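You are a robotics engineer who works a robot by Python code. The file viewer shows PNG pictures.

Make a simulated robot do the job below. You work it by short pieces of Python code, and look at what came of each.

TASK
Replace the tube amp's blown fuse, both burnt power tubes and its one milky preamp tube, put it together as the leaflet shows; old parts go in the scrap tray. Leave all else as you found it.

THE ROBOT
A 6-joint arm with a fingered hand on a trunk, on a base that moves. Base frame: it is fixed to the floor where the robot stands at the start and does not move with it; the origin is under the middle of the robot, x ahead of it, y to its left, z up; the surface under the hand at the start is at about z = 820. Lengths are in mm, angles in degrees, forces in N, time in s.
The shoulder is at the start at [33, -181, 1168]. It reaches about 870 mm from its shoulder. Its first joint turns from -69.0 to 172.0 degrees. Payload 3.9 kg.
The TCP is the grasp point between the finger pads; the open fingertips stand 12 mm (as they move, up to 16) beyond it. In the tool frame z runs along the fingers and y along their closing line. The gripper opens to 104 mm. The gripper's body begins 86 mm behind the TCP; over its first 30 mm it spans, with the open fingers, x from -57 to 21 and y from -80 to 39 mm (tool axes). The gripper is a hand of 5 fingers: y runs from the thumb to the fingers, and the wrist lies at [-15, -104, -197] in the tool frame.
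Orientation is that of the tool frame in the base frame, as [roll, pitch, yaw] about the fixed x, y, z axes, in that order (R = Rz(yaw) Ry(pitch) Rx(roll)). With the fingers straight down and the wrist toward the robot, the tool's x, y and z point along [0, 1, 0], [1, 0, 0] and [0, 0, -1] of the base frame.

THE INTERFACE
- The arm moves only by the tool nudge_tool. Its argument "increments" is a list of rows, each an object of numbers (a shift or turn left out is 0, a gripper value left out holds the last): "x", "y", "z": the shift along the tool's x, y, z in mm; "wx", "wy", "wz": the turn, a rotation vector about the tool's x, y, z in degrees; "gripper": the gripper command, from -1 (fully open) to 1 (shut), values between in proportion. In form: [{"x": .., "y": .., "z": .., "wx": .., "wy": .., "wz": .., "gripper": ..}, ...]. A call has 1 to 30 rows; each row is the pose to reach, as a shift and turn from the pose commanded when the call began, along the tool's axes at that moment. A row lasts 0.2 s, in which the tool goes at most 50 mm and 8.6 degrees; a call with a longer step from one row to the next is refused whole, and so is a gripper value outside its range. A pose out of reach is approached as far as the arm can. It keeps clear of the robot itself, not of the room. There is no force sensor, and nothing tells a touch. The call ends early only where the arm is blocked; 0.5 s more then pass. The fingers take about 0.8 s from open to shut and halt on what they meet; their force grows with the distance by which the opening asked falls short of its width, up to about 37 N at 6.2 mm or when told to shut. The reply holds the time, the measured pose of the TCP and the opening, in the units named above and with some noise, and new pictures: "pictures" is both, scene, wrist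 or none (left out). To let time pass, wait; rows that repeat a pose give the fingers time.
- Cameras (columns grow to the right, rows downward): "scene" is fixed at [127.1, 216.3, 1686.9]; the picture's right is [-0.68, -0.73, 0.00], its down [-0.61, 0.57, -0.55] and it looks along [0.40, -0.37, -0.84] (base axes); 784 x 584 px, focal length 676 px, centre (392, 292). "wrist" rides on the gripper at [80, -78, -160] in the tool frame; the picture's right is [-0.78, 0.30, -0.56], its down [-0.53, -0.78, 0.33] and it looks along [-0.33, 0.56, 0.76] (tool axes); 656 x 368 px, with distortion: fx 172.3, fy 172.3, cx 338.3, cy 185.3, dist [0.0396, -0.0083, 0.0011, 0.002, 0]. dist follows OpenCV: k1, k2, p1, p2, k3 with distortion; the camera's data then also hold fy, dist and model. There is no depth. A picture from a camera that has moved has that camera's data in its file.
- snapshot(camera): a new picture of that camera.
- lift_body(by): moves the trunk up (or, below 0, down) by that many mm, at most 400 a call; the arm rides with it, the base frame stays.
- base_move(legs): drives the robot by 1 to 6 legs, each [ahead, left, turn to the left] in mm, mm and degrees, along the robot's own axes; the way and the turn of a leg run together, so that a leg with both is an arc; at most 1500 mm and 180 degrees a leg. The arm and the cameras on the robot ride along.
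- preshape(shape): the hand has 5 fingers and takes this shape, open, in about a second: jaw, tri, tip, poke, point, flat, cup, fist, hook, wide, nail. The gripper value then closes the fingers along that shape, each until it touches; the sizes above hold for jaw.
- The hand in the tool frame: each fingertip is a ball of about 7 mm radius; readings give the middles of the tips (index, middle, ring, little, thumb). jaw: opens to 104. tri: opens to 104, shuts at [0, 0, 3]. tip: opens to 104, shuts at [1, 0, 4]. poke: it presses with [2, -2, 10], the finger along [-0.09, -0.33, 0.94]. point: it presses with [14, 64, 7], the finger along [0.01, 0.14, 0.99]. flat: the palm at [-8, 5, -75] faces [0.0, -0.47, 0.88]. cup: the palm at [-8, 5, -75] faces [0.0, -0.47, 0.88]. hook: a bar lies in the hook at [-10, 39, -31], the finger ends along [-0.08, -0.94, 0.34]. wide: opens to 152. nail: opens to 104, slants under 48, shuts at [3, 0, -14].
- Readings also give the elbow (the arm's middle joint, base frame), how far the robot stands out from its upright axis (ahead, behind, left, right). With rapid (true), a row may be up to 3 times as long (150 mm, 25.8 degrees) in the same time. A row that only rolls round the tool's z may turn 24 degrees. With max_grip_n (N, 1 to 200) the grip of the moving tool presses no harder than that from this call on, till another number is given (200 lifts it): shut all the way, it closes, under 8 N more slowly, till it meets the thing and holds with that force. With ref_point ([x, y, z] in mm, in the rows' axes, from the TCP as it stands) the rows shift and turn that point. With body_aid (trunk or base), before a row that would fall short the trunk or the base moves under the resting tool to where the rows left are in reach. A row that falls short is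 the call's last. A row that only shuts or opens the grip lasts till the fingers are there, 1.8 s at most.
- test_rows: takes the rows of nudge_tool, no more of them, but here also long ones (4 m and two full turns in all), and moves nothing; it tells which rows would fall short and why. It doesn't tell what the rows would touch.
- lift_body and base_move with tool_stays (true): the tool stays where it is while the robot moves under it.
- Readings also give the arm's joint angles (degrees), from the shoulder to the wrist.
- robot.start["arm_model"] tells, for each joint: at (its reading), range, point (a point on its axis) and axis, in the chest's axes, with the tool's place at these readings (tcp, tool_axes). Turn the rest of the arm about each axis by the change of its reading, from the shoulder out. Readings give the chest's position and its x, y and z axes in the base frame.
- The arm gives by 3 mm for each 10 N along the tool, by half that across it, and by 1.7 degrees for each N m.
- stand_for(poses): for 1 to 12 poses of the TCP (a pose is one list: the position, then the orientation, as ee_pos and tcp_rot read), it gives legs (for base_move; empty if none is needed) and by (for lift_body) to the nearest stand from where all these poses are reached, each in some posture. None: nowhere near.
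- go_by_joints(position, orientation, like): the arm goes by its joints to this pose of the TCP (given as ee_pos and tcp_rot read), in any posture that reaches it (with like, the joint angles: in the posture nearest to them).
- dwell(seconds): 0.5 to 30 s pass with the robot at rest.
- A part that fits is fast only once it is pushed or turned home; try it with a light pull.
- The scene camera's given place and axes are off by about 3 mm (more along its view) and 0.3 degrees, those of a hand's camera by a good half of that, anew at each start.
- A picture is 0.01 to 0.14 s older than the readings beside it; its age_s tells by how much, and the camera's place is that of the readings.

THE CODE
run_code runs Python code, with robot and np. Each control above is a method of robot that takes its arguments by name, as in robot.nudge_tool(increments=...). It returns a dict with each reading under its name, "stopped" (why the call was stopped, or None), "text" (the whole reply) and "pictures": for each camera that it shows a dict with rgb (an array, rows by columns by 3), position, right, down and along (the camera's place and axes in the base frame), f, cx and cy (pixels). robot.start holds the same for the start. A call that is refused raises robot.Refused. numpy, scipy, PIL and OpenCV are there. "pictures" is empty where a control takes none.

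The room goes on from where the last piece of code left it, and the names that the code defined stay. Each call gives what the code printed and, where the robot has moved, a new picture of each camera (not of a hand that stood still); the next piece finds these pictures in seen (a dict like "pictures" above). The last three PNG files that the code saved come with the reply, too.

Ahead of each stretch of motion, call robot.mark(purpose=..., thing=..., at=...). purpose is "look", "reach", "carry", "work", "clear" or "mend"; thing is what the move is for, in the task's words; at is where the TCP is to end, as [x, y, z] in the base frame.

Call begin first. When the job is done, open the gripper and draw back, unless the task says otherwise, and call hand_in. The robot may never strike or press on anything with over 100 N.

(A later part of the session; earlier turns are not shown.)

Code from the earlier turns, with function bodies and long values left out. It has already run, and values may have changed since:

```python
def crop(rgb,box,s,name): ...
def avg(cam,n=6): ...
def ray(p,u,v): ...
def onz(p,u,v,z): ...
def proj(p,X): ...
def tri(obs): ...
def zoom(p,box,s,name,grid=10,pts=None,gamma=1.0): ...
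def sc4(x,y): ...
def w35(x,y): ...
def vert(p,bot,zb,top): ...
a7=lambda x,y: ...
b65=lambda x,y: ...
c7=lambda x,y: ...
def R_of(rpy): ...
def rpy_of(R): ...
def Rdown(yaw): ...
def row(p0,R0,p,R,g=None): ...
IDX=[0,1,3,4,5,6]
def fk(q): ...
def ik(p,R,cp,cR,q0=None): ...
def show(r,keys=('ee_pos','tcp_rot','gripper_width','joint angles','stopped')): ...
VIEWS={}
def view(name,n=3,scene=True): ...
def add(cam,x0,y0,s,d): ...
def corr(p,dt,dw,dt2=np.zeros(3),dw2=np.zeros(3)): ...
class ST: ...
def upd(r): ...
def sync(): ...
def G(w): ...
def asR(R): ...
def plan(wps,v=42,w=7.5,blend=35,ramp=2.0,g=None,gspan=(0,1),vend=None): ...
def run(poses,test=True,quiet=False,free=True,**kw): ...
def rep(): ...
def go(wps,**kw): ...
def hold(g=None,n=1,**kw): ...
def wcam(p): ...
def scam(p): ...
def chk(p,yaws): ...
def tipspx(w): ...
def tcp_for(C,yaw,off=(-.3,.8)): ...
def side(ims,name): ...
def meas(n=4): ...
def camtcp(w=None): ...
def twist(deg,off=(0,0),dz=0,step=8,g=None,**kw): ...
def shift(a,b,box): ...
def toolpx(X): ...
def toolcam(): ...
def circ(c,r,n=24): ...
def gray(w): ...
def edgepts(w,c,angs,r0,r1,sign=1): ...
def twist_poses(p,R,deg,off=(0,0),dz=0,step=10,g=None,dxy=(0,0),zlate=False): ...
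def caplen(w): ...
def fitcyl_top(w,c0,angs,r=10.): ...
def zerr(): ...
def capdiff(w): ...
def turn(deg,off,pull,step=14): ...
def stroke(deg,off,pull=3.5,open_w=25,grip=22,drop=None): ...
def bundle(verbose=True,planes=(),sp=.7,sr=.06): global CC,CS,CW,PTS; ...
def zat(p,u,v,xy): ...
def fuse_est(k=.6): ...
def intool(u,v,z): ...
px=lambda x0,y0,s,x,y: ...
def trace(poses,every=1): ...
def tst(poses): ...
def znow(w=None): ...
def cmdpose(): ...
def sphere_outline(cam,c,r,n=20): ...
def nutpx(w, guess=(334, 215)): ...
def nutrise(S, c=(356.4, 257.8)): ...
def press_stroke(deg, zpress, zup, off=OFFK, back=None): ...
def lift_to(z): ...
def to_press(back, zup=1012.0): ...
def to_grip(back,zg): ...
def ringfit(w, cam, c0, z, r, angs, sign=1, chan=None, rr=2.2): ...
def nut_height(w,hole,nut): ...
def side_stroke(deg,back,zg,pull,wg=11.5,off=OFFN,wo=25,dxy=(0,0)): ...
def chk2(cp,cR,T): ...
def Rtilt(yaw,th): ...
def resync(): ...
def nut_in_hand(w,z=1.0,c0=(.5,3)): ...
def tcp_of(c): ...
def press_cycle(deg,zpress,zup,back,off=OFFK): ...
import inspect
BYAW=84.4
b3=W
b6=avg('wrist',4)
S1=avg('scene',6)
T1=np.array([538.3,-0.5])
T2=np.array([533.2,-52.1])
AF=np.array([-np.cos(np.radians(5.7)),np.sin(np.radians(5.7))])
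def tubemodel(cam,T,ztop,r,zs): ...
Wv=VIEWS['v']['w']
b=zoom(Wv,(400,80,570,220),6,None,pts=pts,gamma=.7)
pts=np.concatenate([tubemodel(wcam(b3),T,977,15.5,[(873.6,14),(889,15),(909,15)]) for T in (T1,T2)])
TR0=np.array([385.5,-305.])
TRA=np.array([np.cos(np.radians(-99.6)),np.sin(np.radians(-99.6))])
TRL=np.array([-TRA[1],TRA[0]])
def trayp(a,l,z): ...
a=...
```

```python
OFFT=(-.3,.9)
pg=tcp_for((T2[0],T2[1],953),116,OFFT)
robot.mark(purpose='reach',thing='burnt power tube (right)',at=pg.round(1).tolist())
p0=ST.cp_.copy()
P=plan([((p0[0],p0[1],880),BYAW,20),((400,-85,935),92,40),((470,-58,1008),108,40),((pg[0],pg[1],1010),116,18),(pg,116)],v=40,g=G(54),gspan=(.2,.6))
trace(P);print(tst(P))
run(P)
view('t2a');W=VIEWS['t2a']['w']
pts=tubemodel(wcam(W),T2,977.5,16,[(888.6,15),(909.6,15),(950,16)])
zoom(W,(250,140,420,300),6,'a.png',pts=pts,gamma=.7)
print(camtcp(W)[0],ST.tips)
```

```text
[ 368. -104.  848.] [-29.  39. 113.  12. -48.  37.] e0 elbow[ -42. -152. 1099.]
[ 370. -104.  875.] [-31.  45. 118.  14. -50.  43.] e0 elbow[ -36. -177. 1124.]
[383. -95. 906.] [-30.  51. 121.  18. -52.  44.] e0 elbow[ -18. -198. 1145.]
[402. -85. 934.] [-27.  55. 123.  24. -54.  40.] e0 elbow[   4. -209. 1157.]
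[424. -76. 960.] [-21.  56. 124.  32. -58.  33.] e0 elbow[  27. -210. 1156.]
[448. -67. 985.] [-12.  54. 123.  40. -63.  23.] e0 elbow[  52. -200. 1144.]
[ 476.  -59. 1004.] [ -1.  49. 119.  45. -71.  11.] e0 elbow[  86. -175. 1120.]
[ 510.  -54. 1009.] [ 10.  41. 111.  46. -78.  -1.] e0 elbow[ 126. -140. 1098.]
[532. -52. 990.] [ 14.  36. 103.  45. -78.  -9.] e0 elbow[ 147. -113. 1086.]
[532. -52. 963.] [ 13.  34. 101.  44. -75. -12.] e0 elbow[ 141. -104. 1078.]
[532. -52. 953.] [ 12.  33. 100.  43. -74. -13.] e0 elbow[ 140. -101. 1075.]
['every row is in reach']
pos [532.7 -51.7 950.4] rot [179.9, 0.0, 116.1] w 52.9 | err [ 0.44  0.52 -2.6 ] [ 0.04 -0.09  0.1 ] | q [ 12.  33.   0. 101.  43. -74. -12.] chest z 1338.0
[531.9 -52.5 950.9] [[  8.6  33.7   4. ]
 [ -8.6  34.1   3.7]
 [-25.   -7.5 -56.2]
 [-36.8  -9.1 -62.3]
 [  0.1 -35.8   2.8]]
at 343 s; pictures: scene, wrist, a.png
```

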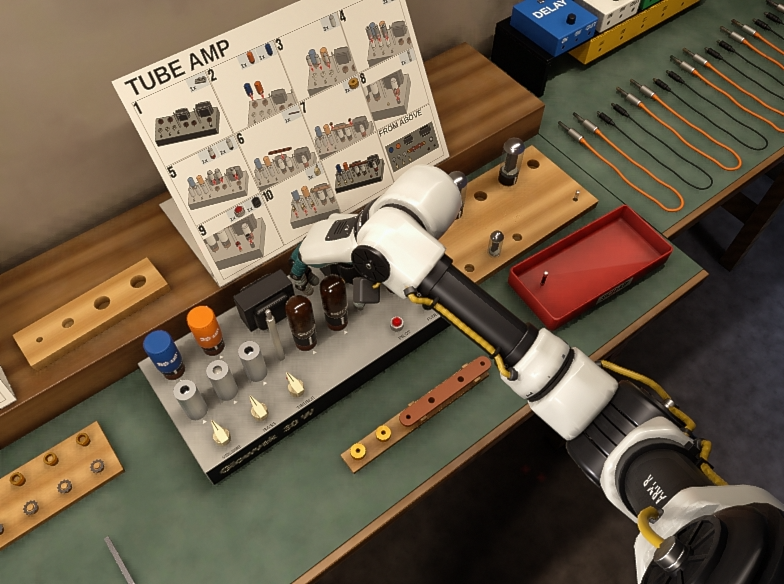

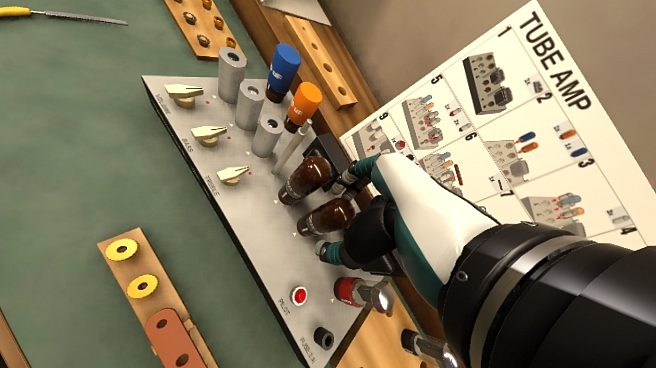

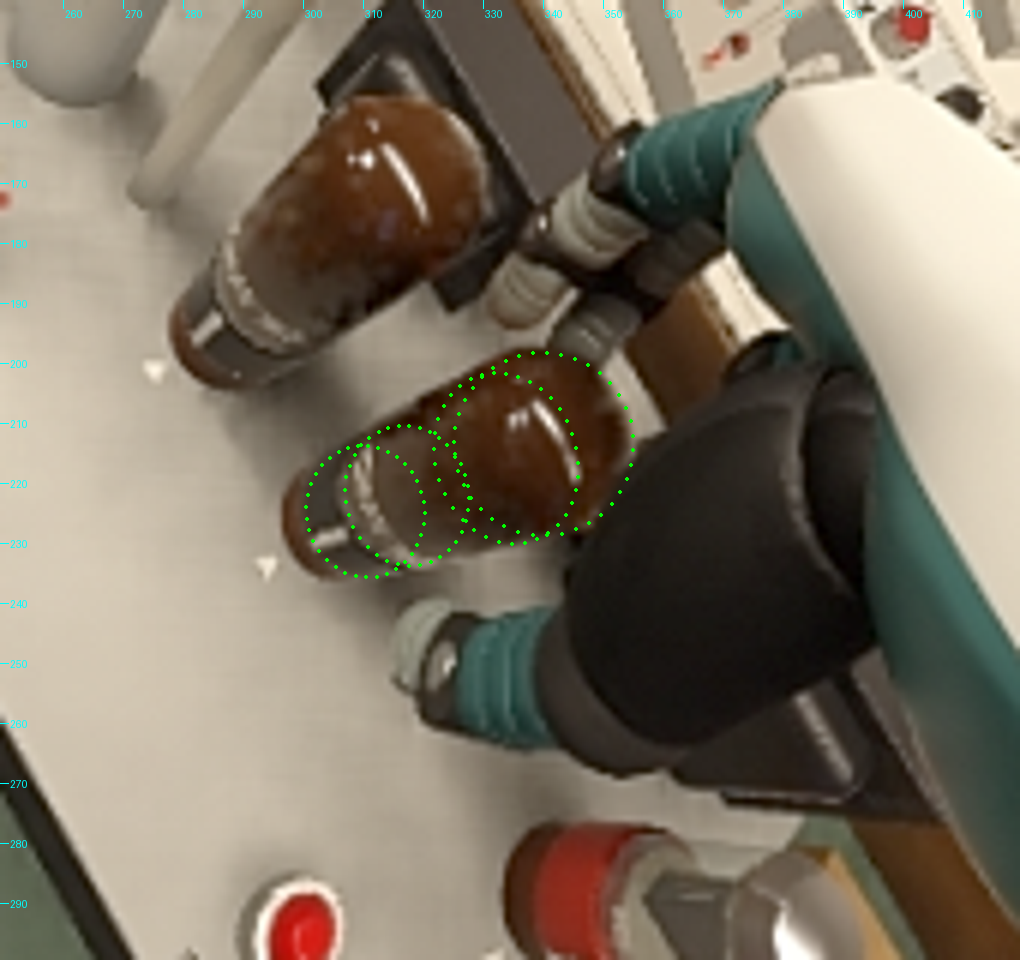

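```python
a0=W
hold(1.0,max_grip_n=22)
a1=avg('wrist',3);print(ST.tips,shift(a0,a1,(150,70,260,200)))
T2GRIP=dict(p=ST.cp_.copy(),R=ST.cR_.copy(),img=a1,tips=ST.tips.copy())
robot.mark(purpose='work',thing='burnt power tube (right)',at=[pg[0],pg[1],975])
go([(pg+[0,0,7],116)],v=3.5)
a2=avg('wrist',3);print(ST.tips,shift(a1,a2,(150,70,260,200)),camtcp(a2)[0])
side([zoom(a1,(280,180,380,270),6,None,gamma=.7),zoom(a2,(280,180,380,270),6,None,gamma=.7)],'a.png')
```

```text
pos [531.9 -54.3 951.2] rot [179.9, 0.0, 116.1] w 25.5 | err [-0.36 -2.08 -1.8 ] [ 0.04 -0.09  0.1 ] | q [ 12.  34.   0. 101.  43. -74. -12.] chest z 1338.0
[[  9.   20.8   2.8]
 [ -9.1  18.8   3.9]
 [-24.8  -4.1 -65.2]
 [-37.   -5.8 -70.9]
 [ -0.3 -20.    3. ]] [-0.3799999952316284, -0.47999998927116394]
pos [532.9 -52.8 952.8] rot [-179.9, -0.1, 116.0] w 24.8 | err [ 0.64 -0.58 -7.2 ] [0.05 0.13 0.  ] | q [ 12.  34.   0. 102.  43. -75. -12.] chest z 1337.9
[[  9.   20.8   2.8]
 [ -9.1  18.8   3.9]
 [-25.1  -4.1 -65.7]
 [-37.   -5.8 -70.9]
 [ -0.3 -20.    3. ]] [0.9399999976158142, 1.5299999713897705] [532.6 -52.1 953.1]
at 347 s; pictures: scene, wrist, a.png
```

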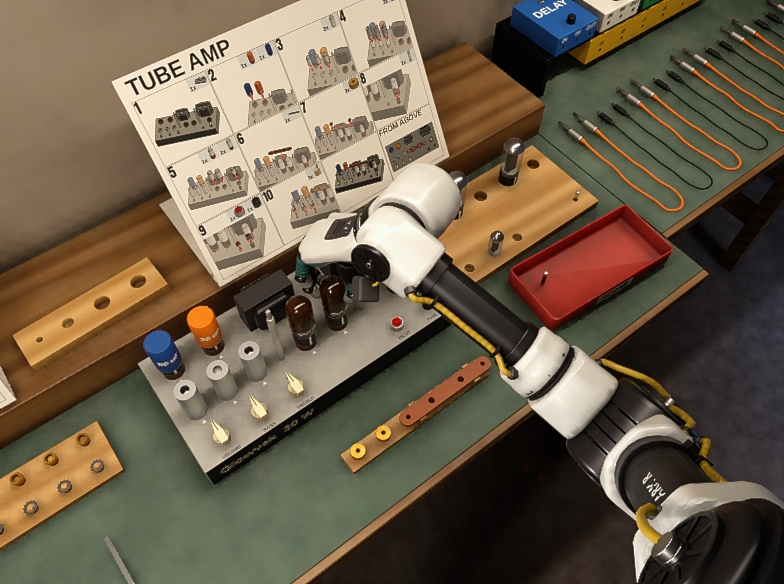

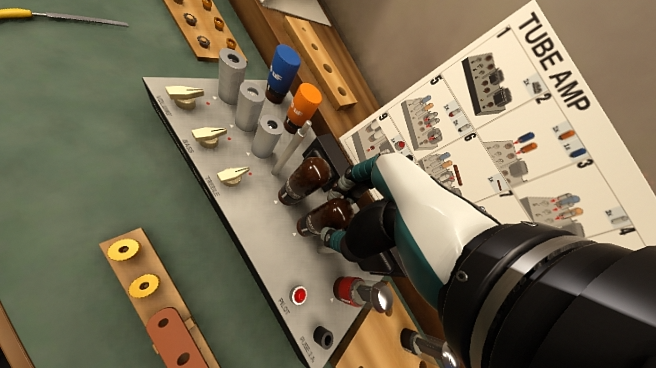

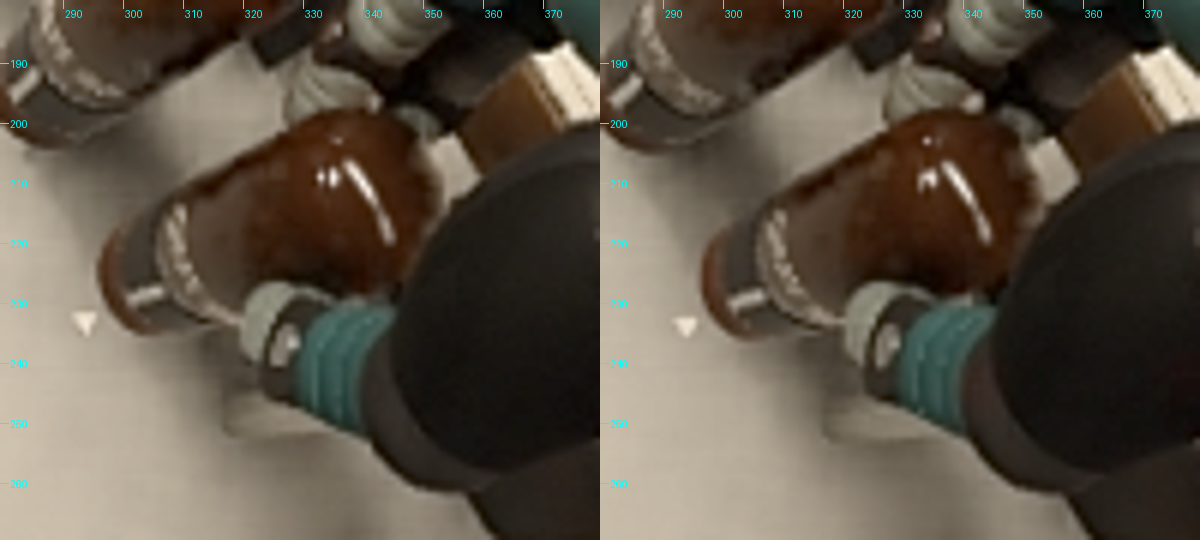

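```python
go([(pg+[0,0,11],116)],v=3)
a3=avg('wrist',3);print(ST.tips,shift(a1,a3,(150,70,260,200)),camtcp(a3)[0])
side([zoom(a2,(280,180,380,270),6,None,gamma=.7),zoom(a3,(280,180,380,270),6,None,gamma=.7)],'a.png')
```

```text
pos [531.2 -52.5 962.8] rot [179.8, -0.2, 116.0] w 24.1 | err [-1.06 -0.28 -1.2 ] [ 0.27 -0.09 -0.  ] | q [ 12.  34.   0. 102.  44. -76. -11.] chest z 1337.4
[[  9.1  20.6   4.9]
 [ -9.1  18.8   3.9]
 [-25.1  -4.1 -65.7]
 [-37.   -5.8 -70.9]
 [ -0.3 -20.    3. ]] [2.2799999713897705, 6.789999961853027] [532.4 -51.8 964.3]
at 349 s; pictures: scene, wrist, a.png
```

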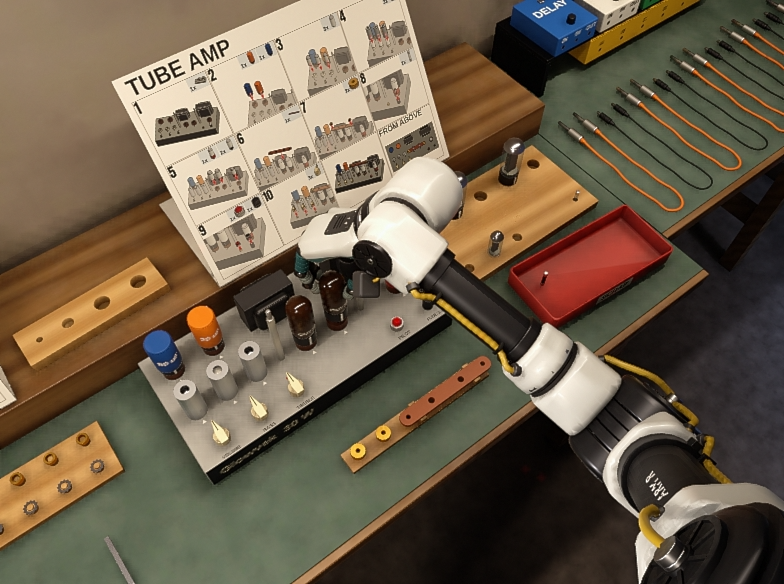

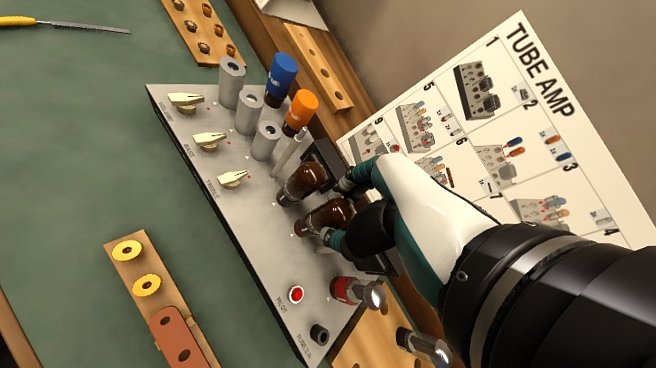

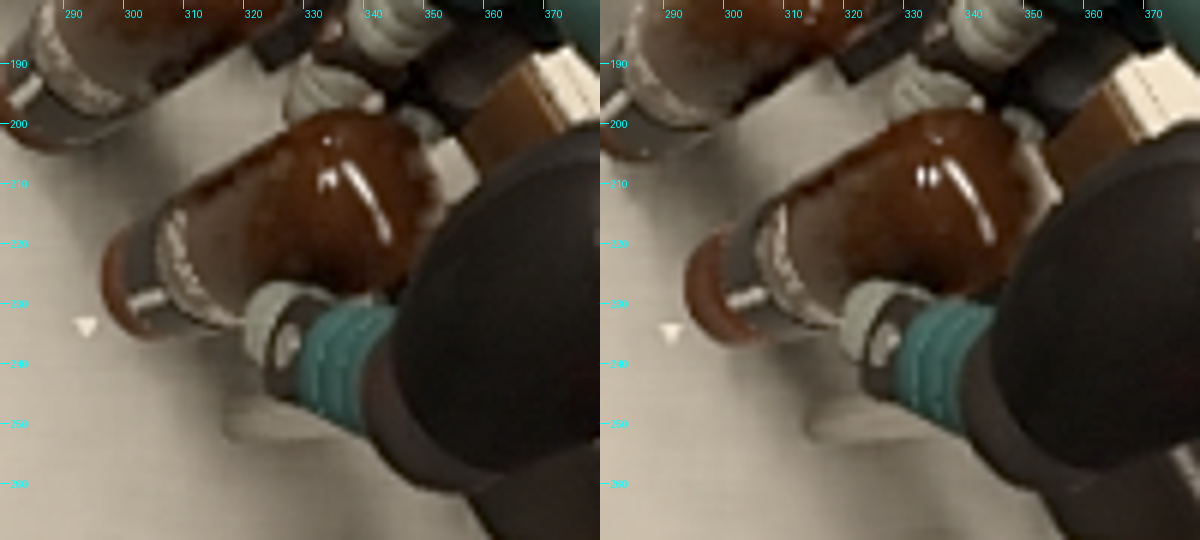

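```python
tp=trayp(88,-19,893)
robot.mark(purpose='carry',thing='burnt power tube (right)',at=trayp(88,-19,876).round(1).tolist())
P=plan([(pg+[0,0,42],116,14),((468,-70,992),Rtilt(108,6),40),((420,-195,960),Rtilt(90,34),60),(trayp(60,-19,925),Rtilt(80.4,55),25),(tp,Rtilt(80.4,55))],v=40,w=7)
trace(P);print(tst(P))
def tubeclear(P,L=76):
    for p,R,g in P: print((p+R@np.array([0,0,L])).round(0),end=' ')
tubeclear(P)
```

```text
[532. -52. 974.] [ 13.  35. 103.  44. -77. -10.] e0 elbow[ 143. -110. 1082.]
[519. -56. 994.] [ 10.  39. 108.  44. -77.  -5.] e0 elbow[ 132. -128. 1090.]
[485. -68. 992.] [  0.  44. 117.  39. -73.   5.] e0 elbow[  90. -158. 1102.]
[463. -88. 987.] [ -7.  48. 121.  32. -70.  12.] e0 elbow[  64. -175. 1115.]
[ 452. -112.  981.] [-11.  49. 122.  24. -70.  16.] e0 elbow[  49. -181. 1119.]
[ 442. -137.  975.] [-14.  48. 121.  16. -70.  18.] e0 elbow[  38. -180. 1118.]
[ 432. -162.  968.] [-17.  48. 119.   8. -70.  20.] e0 elbow[  27. -179. 1116.]
[ 421. -192.  961.] [-19.  48. 117.   1. -69.  23.] e0 elbow[  16. -181. 1119.]
[ 408. -226.  954.] [-23.  49. 114.  -5. -67.  27.] e0 elbow[   7. -188. 1129.]
[ 395. -260.  946.] [-26.  52. 110.  -9. -65.  32.] e0 elbow[   1. -200. 1144.]
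[ 382. -294.  939.] [-29.  54. 106. -13. -63.  36.] e0 elbow[  -4. -207. 1156.]
[ 369. -329.  932.] [-31.  55. 100. -17. -61.  39.] e0 elbow[  -7. -210. 1161.]
[ 357. -362.  920.] [-31.  54.  94. -21. -58.  41.] e0 elbow[  -9. -207. 1157.]
[ 353. -382.  901.] [-29.  52.  87. -24. -53.  42.] e0 elbow[  -9. -198. 1144.]
[ 352. -389.  893.] [-28.  51.  84. -25. -51.  42.] e0 elbow[  -8. -195. 1139.]
['every row is in reach']
[532. -52. 898.] [520. -57. 918.] [486. -74. 916.] [ 466. -101.  912.] [ 455. -132.  908.] [ 445. -164.  904.] [ 434. -196.  900.] [ 421. -232.  897.] [ 407. -272.  893.] [ 391. -311.  890.] [ 376. -349.  887.] [ 361. -387.  884.] [ 347. -423.  876.] [ 343. -443.  857.] [ 342. -450.  849.]
at 349 s; pictures: scene, wrist
```

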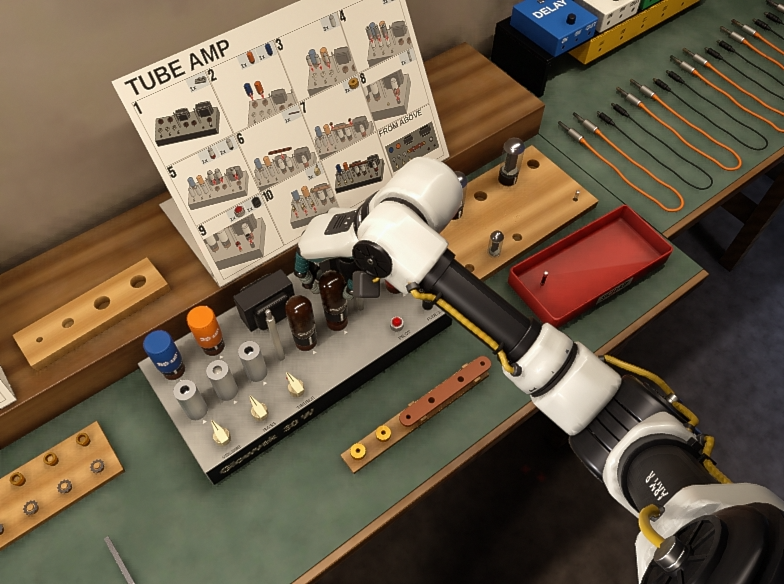

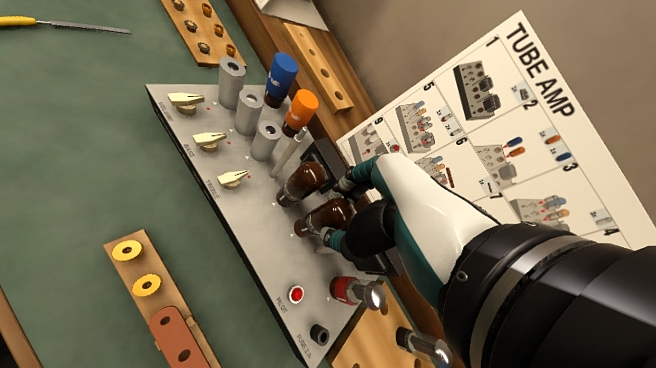

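```python
P=plan([(pg+[0,0,46],116,14),((466,-70,998),Rtilt(108,6),40),((415,-195,968),Rtilt(90,34),60),(trayp(60,-19,925),Rtilt(80.4,55),25),(tp,Rtilt(80.4,55))],v=40,w=7)
run(P)
view('tr1');W=VIEWS['tr1']['w'];S=VIEWS['tr1']['s']
print(ST.tips)
zoom(W,(220,130,420,300),5,'a.png',gamma=.7)
zoom(S,(470,190,700,360),5,'b.png',gamma=.8)
zoom(S,(270,260,410,370),8,'c.png',gamma=.7)
```

```text
pos [ 351.2 -387.3  893.6] rot [-179.8, 54.9, 80.7] w 24.5 | err [-0.89  1.3   0.6 ] [0.12 0.1  0.14] | q [-29.  51.   0.  86. -25. -52.  43.] chest z 1338.3
[[  7.   21.2   2.2]
 [ -9.1  18.8   3.9]
 [-25.1  -4.1 -65.7]
 [-37.   -5.8 -70.9]
 [ -0.3 -20.    3. ]]
at 353 s; pictures: scene, wrist, a.png, b.png, c.png
```

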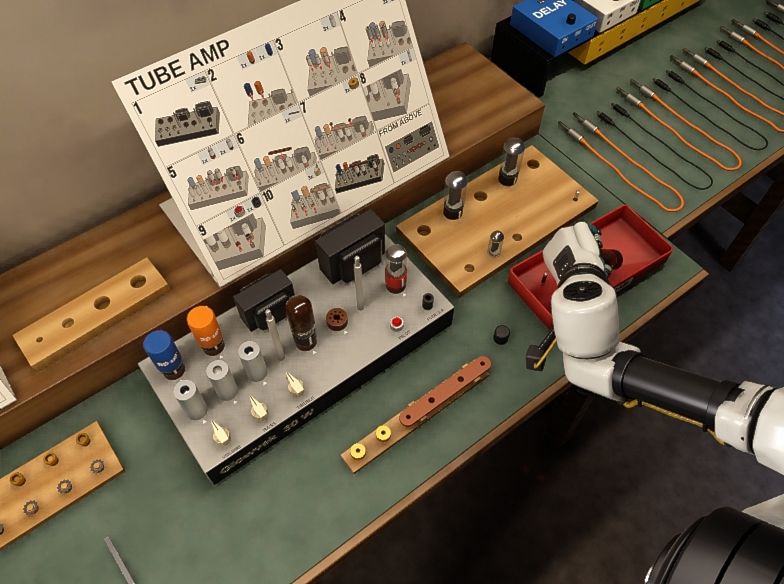

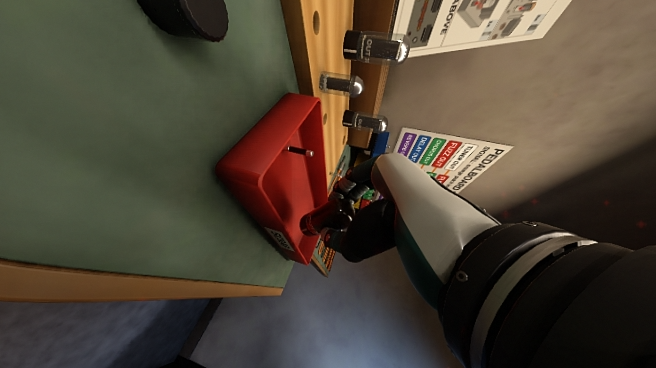

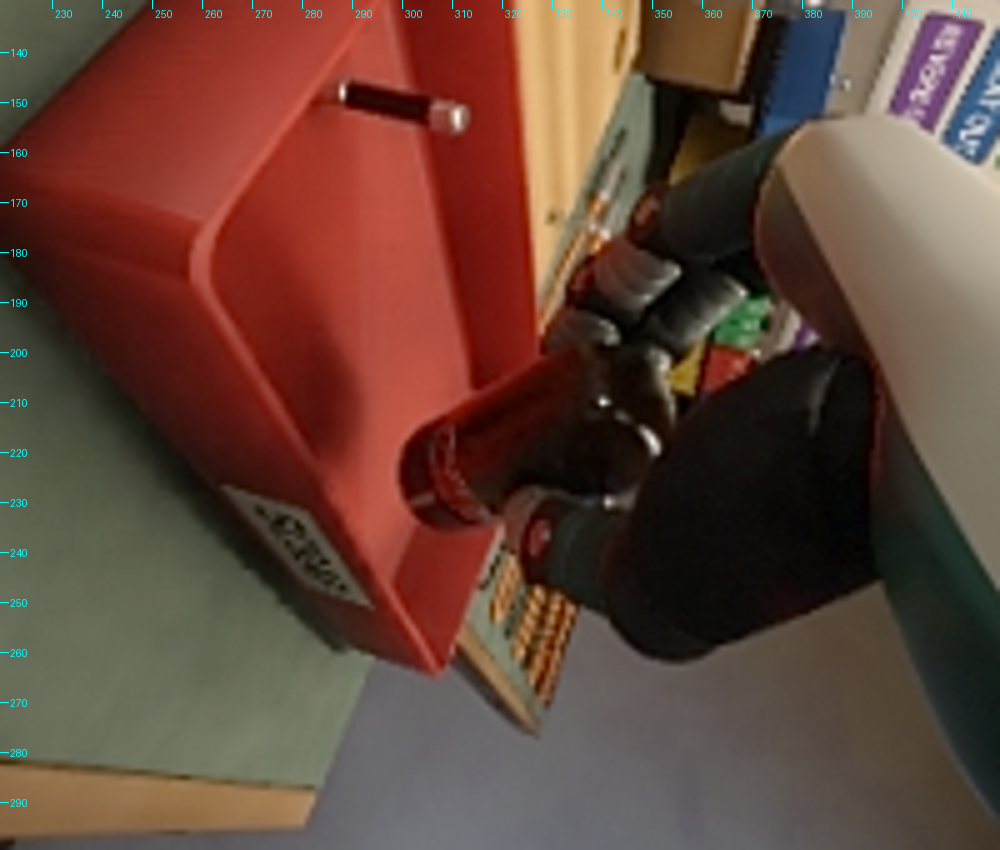

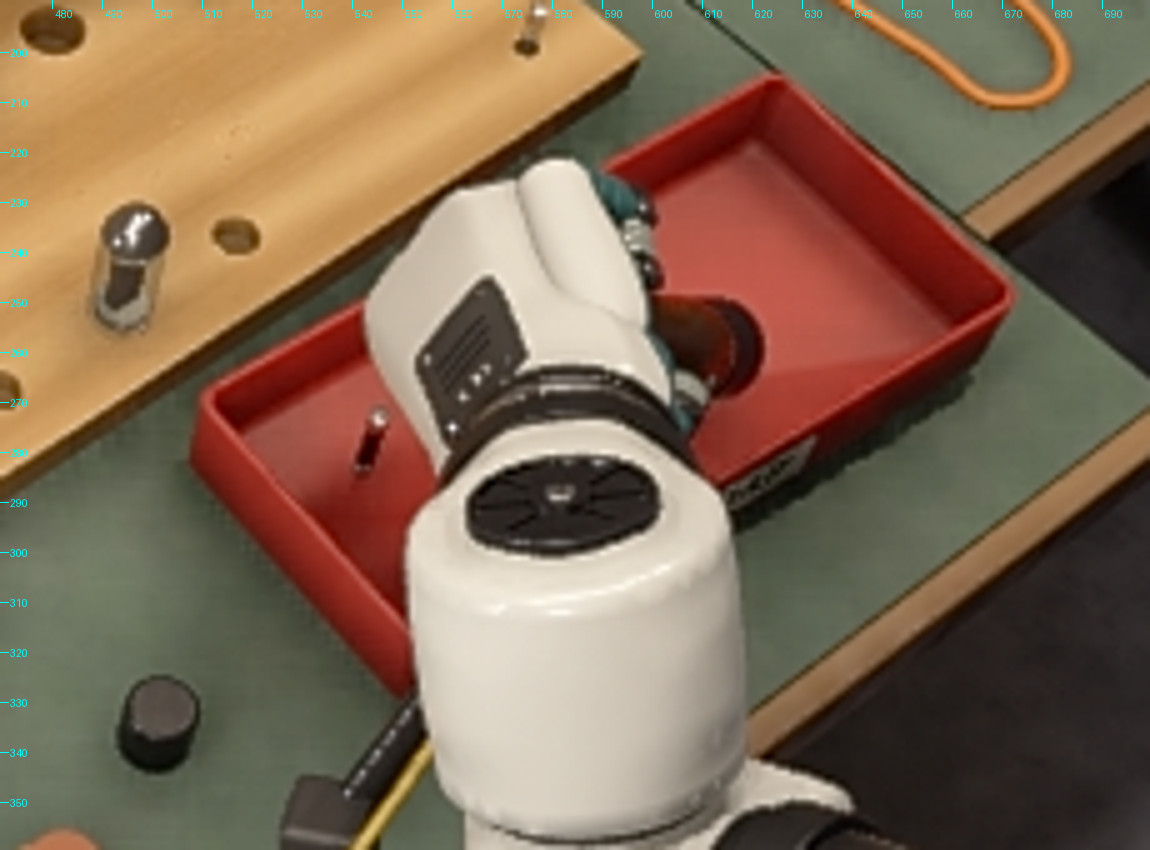

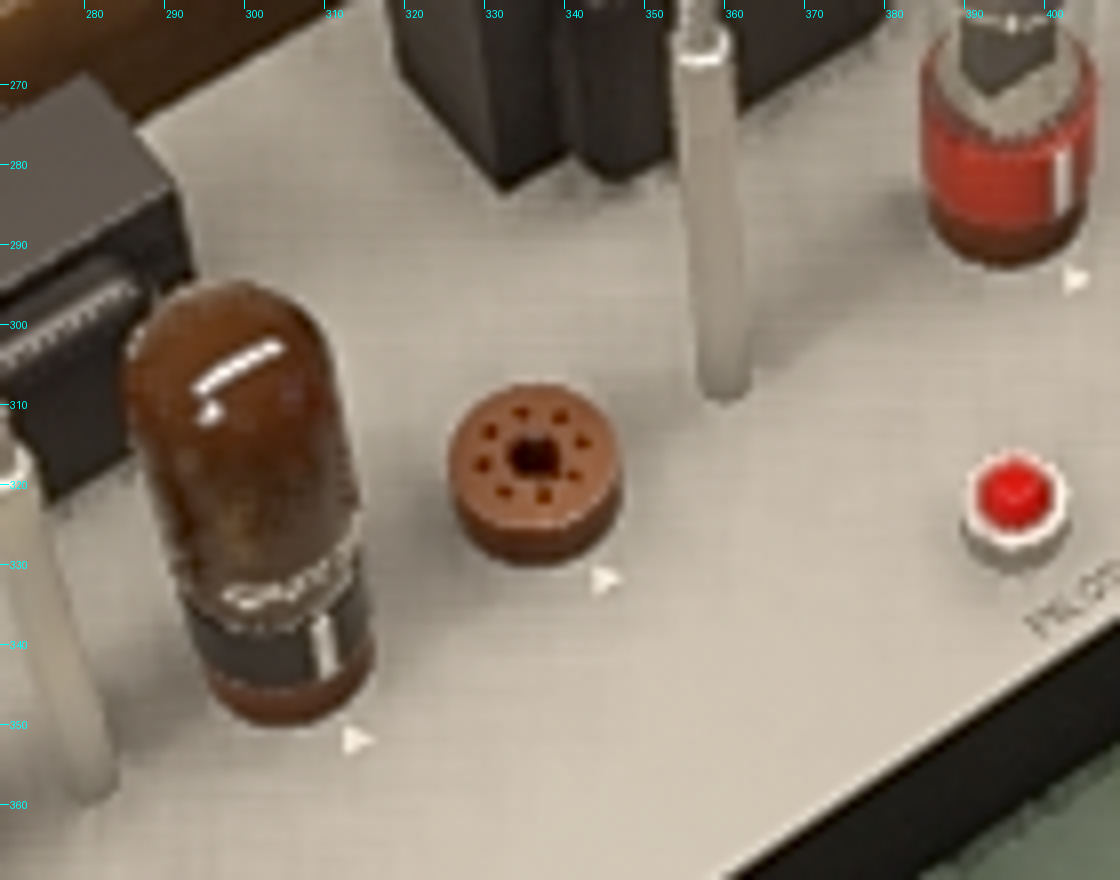

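```python
go([(trayp(88,-19,873.5),Rtilt(80.4,55))],v=9)
t0=avg('wrist',2)
robot.mark(purpose='clear',thing='burnt power tube (right)',at=trayp(88,-19,873.5).round(1).tolist())
run([(ST.cp_,ST.cR_,G(w)) for w in (30,36,44)],test=False)
view('tr2');W=VIEWS['tr2']['w'];S=VIEWS['tr2']['s']
side([zoom(t0,(240,140,400,290),4,None,gamma=.6),zoom(W,(240,140,400,290),4,None,gamma=.6)],'a.png')
zoom(S,(470,190,700,360),5,'b.png',gamma=.8)
```

```text
pos [ 350.5 -389.   873.2] rot [-179.8, 54.9, 80.7] w 24.5 | err [-1.59 -0.4  -0.3 ] [0.12 0.1  0.14] | q [-25.  47.   0.  82. -28. -49.  41.] chest z 1338.3
pos [ 350.4 -388.8  873.3] rot [-179.8, 54.9, 80.7] w 44.1 | err [-1.69 -0.2  -0.2 ] [0.12 0.1  0.14] | q [-25.  47.   0.  82. -28. -49.  42.] chest z 1338.3
at 356 s; pictures: scene, wrist, a.png, b.png
```

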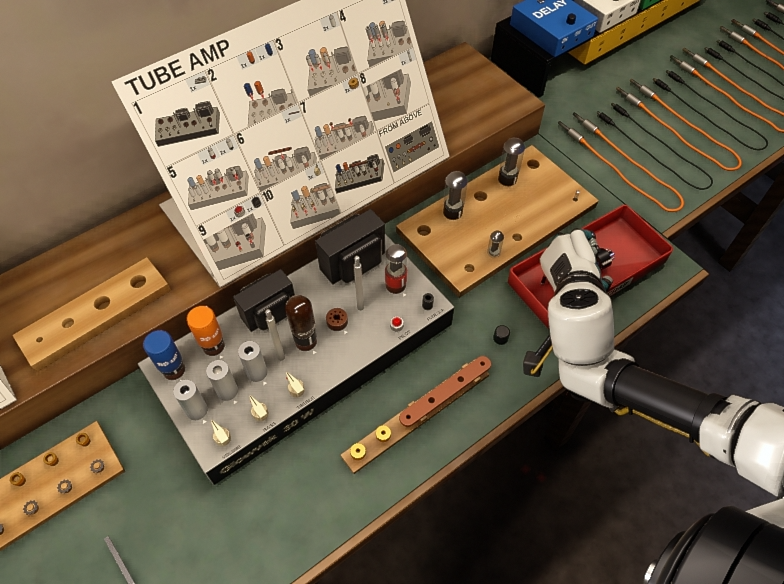

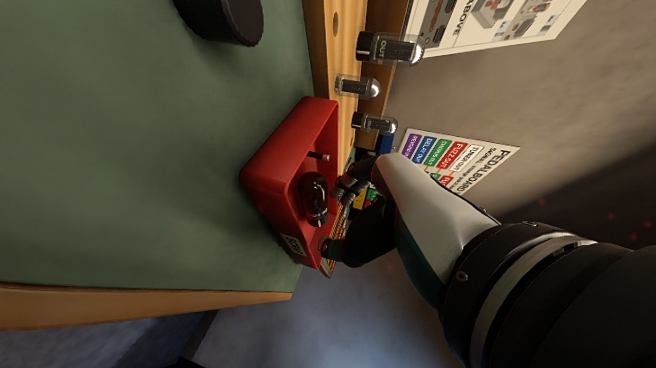

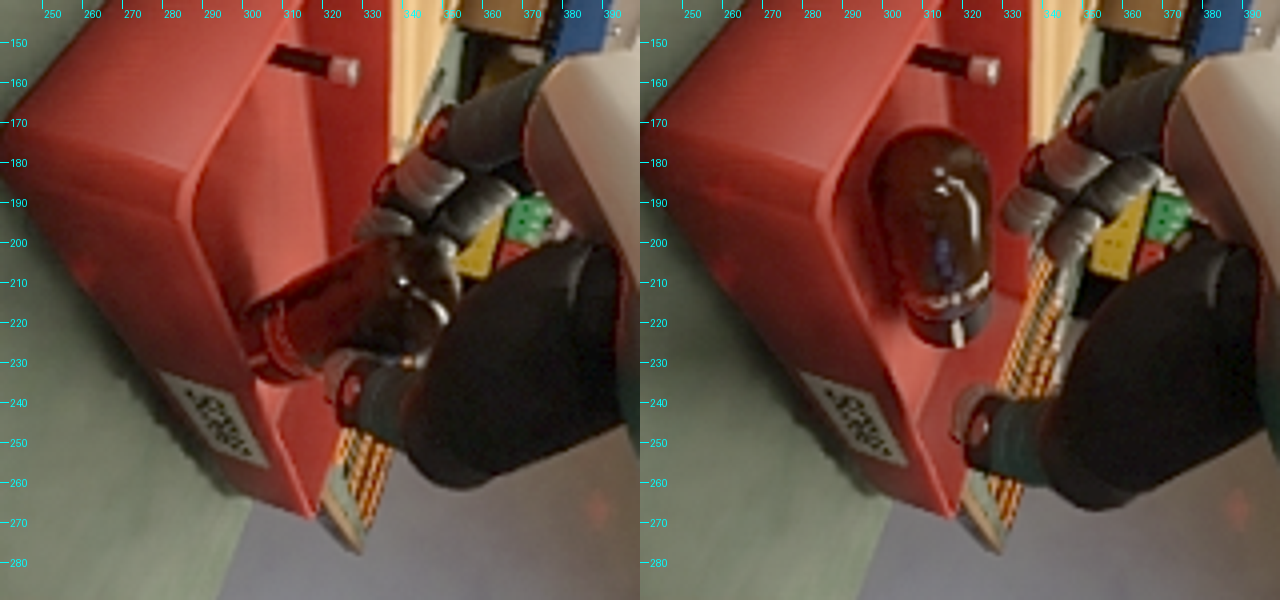

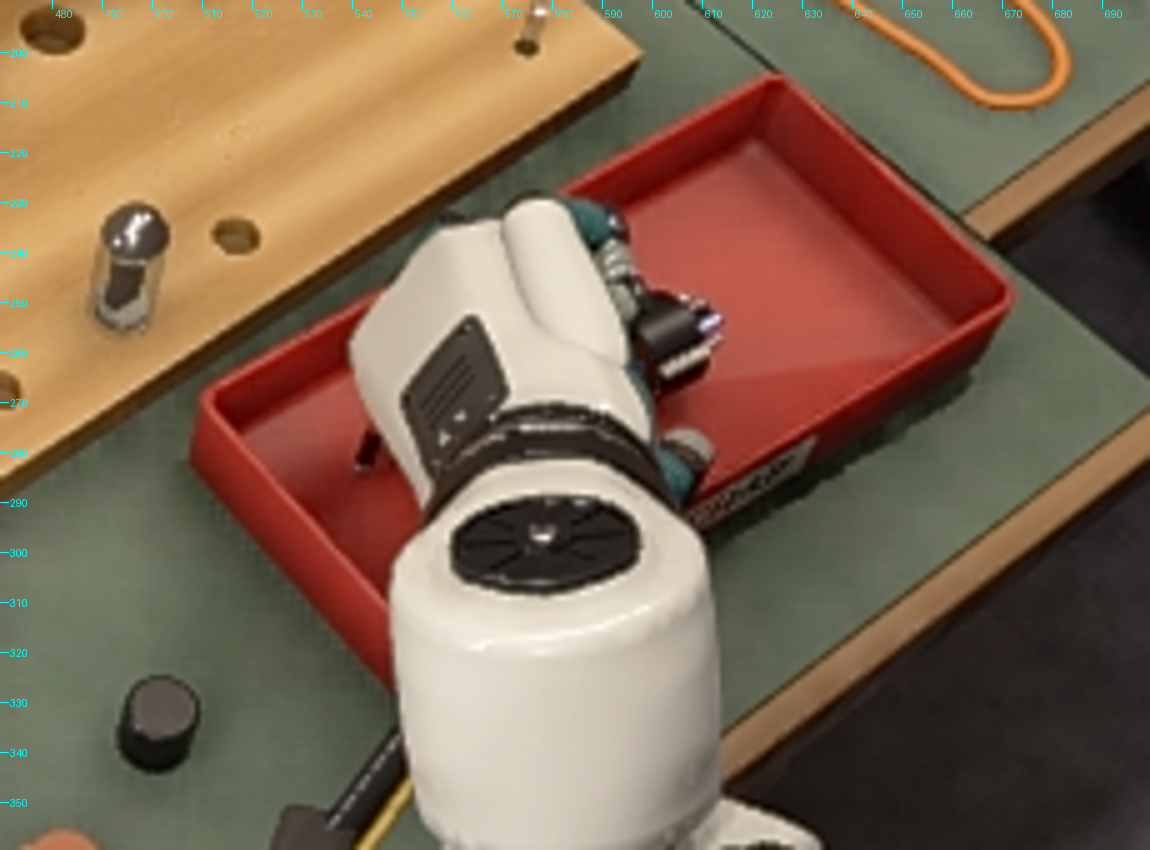

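```python
pg=tcp_for((T1[0],T1[1],953),88,OFFT)
robot.mark(purpose='reach',thing='burnt power tube (left)',at=pg.round(1).tolist())
P=plan([(trayp(55,-19,915),Rtilt(80.4,54),25),((420,-190,960),Rtilt(84,30),60),((500,-35,1018),Rtilt(88,3),35),((pg[0],pg[1],1012),88,16),(pg,88)],v=44,w=7.5,g=G(52),gspan=(.2,.6))
trace(P);print(tst(P))
run(P)
view('t1a');W=VIEWS['t1a']['w'];S=VIEWS['t1a']['s']
pts=tubemodel(wcam(W),T1,977.5,16,[(888.6,15),(909.6,15),(950,16)])
zoom(W,(250,140,420,300),6,'a.png',pts=pts,gamma=.7)
zoom(S,(470,190,700,360),5,'b.png',gamma=.8)
print(camtcp(W)[0],ST.tips)
```

```text
[ 353. -381.  883.] [-25.  47.  83. -27. -50.  40.] e0 elbow[  -8. -183. 1124.]
[ 358. -360.  907.] [-28.  50.  91. -23. -57.  39.] e0 elbow[ -11. -195. 1139.]
[ 370. -323.  924.] [-28.  52. 100. -17. -62.  37.] e0 elbow[  -8. -199. 1144.]
[ 385. -283.  935.] [-26.  51. 106. -11. -65.  34.] e0 elbow[  -2. -195. 1137.]
[ 400. -244.  945.] [-22.  48. 111.  -6. -69.  30.] e0 elbow[   6. -184. 1123.]
[ 415. -206.  956.] [-17.  44. 114.  -2. -73.  25.] e0 elbow[  19. -167. 1103.]
[ 432. -168.  969.] [-11.  40. 117.   2. -78.  22.] e0 elbow[  38. -145. 1084.]
[ 450. -131.  982.] [ -4.  35. 118.   6. -82.  19.] e0 elbow[  63. -122. 1068.]
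[469. -95. 996.] [  2.  31. 118.   9. -86.  17.] e0 elbow[  90.  -96. 1056.]
[ 488.  -58. 1009.] [  8.  26. 118.  12. -90.  16.] e0 elbow[ 117.  -70. 1049.]
[ 513.  -24. 1016.] [ 14.  20. 114.  11. -91.  14.] e0 elbow[ 146.  -33. 1045.]
[537.  -0. 998.] [ 17.  15. 107.   8. -88.  12.] e0 elbow[ 161.    0. 1042.]
[537.  -0. 965.] [ 15.  14. 104.   7. -82.  11.] e0 elbow[ 148.    4. 1036.]
[537.  -0. 953.] [ 14.  13. 103.   7. -80.  11.] e0 elbow[ 144.    5. 1034.]
['every row is in reach']
pos [535.2  -2.3 953. ] rot [179.8, 0.0, 88.0] w 50.9 | err [-2.21 -2.13  0.  ] [-0.01 -0.2  -0.  ] | q [ 13.  14.   0. 104.   7. -81.  12.] chest z 1338.2
[535.7  -2.2 954.6] [[  8.7  33.4   4.7]
 [ -7.8  32.7   3.4]
 [-24.6  -6.5 -56.1]
 [-36.2  -8.4 -62. ]
 [  0.1 -34.2   2.6]]
at 360 s; pictures: scene, wrist, a.png, b.png
```

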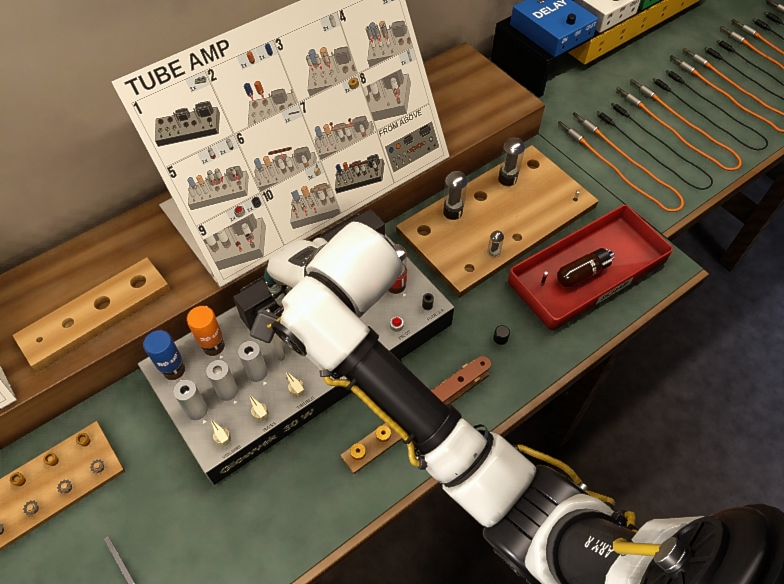

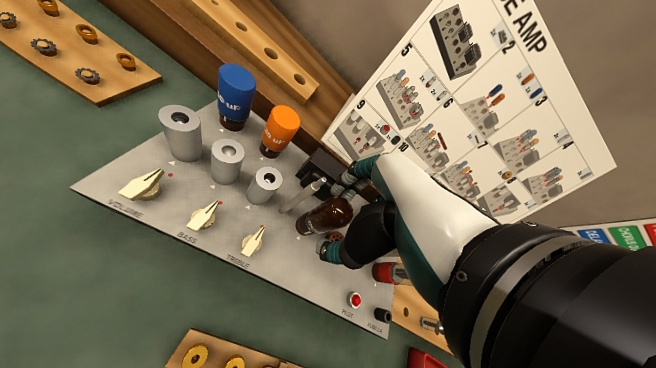

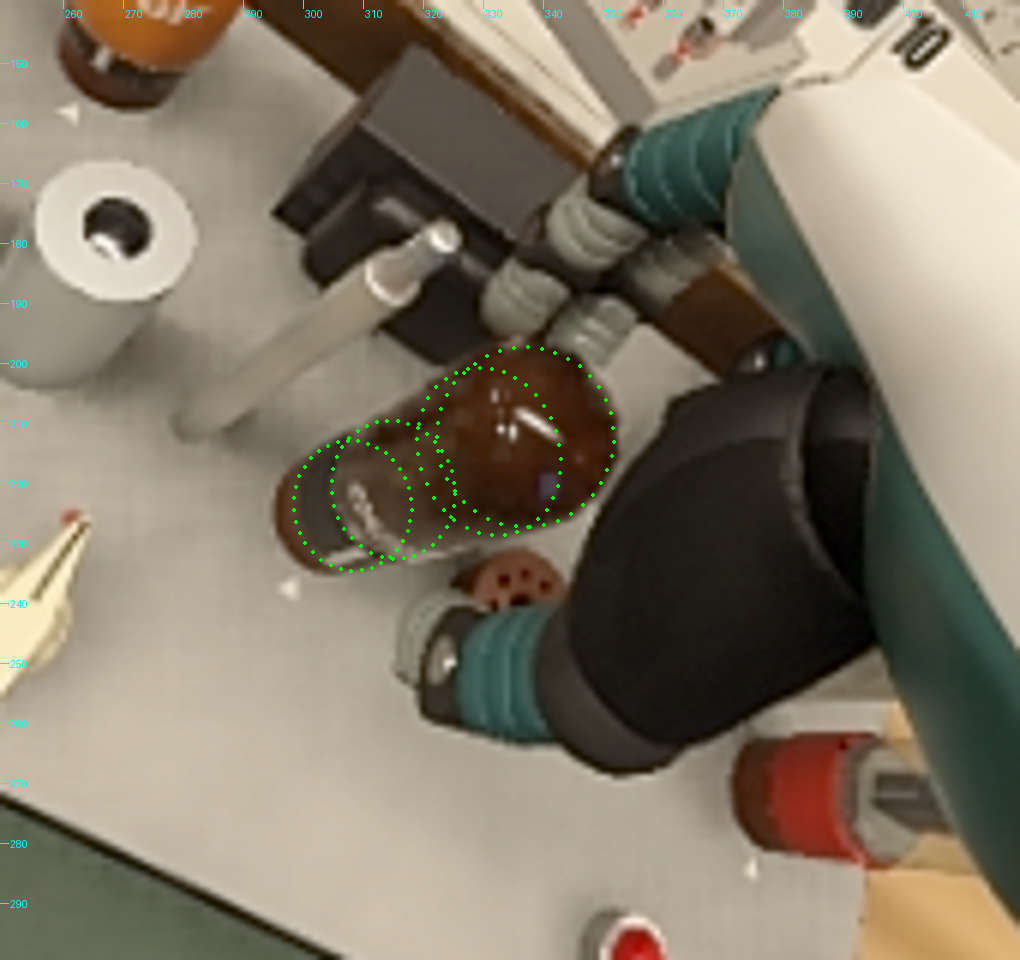

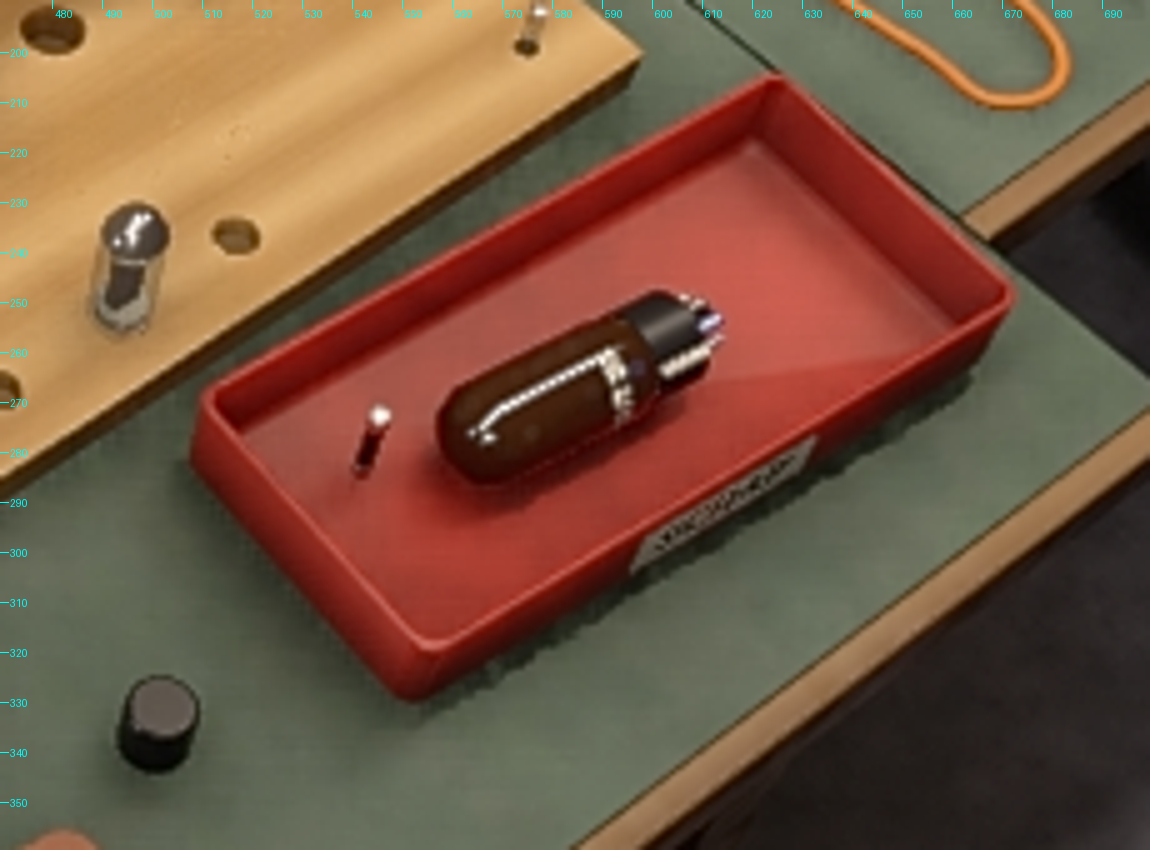

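```python
def totray(X): d=np.array(X[:2])-TR0;return np.round([d@TRA,d@TRL],1)
for uv in [(567,276),(606,257.5),(613,254)]: print(totray(onz(CC['S'],*uv,839)))
for uv in [(511,269),(625,205),(671,248),(554,319)]: print('rim',totray(onz(CC['S'],*uv,852)))
print('floor',totray(onz(CC['S'],620.5,217.5,823)), totray(onz(CC['S'],542,283,823)))
a0=W
pg2=pg+[1.2,1.2,0]
run([(pg2,Rdown(88),G(40)),(pg2,Rdown(88),1.0)],test=False,max_grip_n=22)
a1=avg('wrist',3);print(ST.tips,shift(a0,a1,(130,110,280,230)))
T1GRIP=dict(p=ST.cp_.copy(),R=ST.cR_.copy(),img=a1,tips=ST.tips.copy())
robot.mark(purpose='work',thing='burnt power tube (left)',at=[pg[0],pg[1],967])
go([(pg2+[0,0,14],88)],v=3.5)
a2=avg('wrist',3);print(ST.tips,shift(a1,a2,(130,110,280,230)),camtcp(a2)[0])
side([zoom(a1,(280,180,380,270),6,None,gamma=.7),zoom(a2,(280,180,380,270),6,None,gamma=.7)],'a.png')
```

```text
[69.4  1. ]
[143.2  -5.5]
[157.   -6.5]
rim [-1.2 51.7]
rim [231.6  50.3]
rim [230.2 -52. ]
rim [ -4.4 -51.2]
floor [230.9  48.3] [38.6 18.5]
pos [536.5   0.7 955.2] rot [179.9, -0.1, 88.0] w 27.0 | err [-2.11 -0.33  2.2 ] [ 0.1 -0.1 -0. ] | q [ 14.  13.   0. 104.   7. -81.  11.] chest z 1338.2
[[  9.3  19.5   2.9]
 [ -8.9  18.6   3.5]
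 [-24.8  -6.9 -61.3]
 [-34.3  -6.5 -66.3]
 [ -0.7 -21.3   2.4]] [0.18000000715255737, 2.380000114440918]
pos [538.2   1.7 965.3] rot [179.8, -0.1, 88.0] w 25.0 | err [-0.41  0.67 -1.7 ] [ 0.09 -0.2  -0.  ] | q [ 14.  13.   0. 106.   7. -83.  12.] chest z 1338.2
[[  8.5  20.    4.3]
 [ -9.2  18.4   4.9]
 [-25.1  -4.3 -65.5]
 [-37.3  -6.2 -71. ]
 [ -0.1 -20.6   3.3]] [0.14000000059604645, 5.570000171661377] [536.9  -0.  966.5]
at 365 s; pictures: scene, wrist, a.png
```

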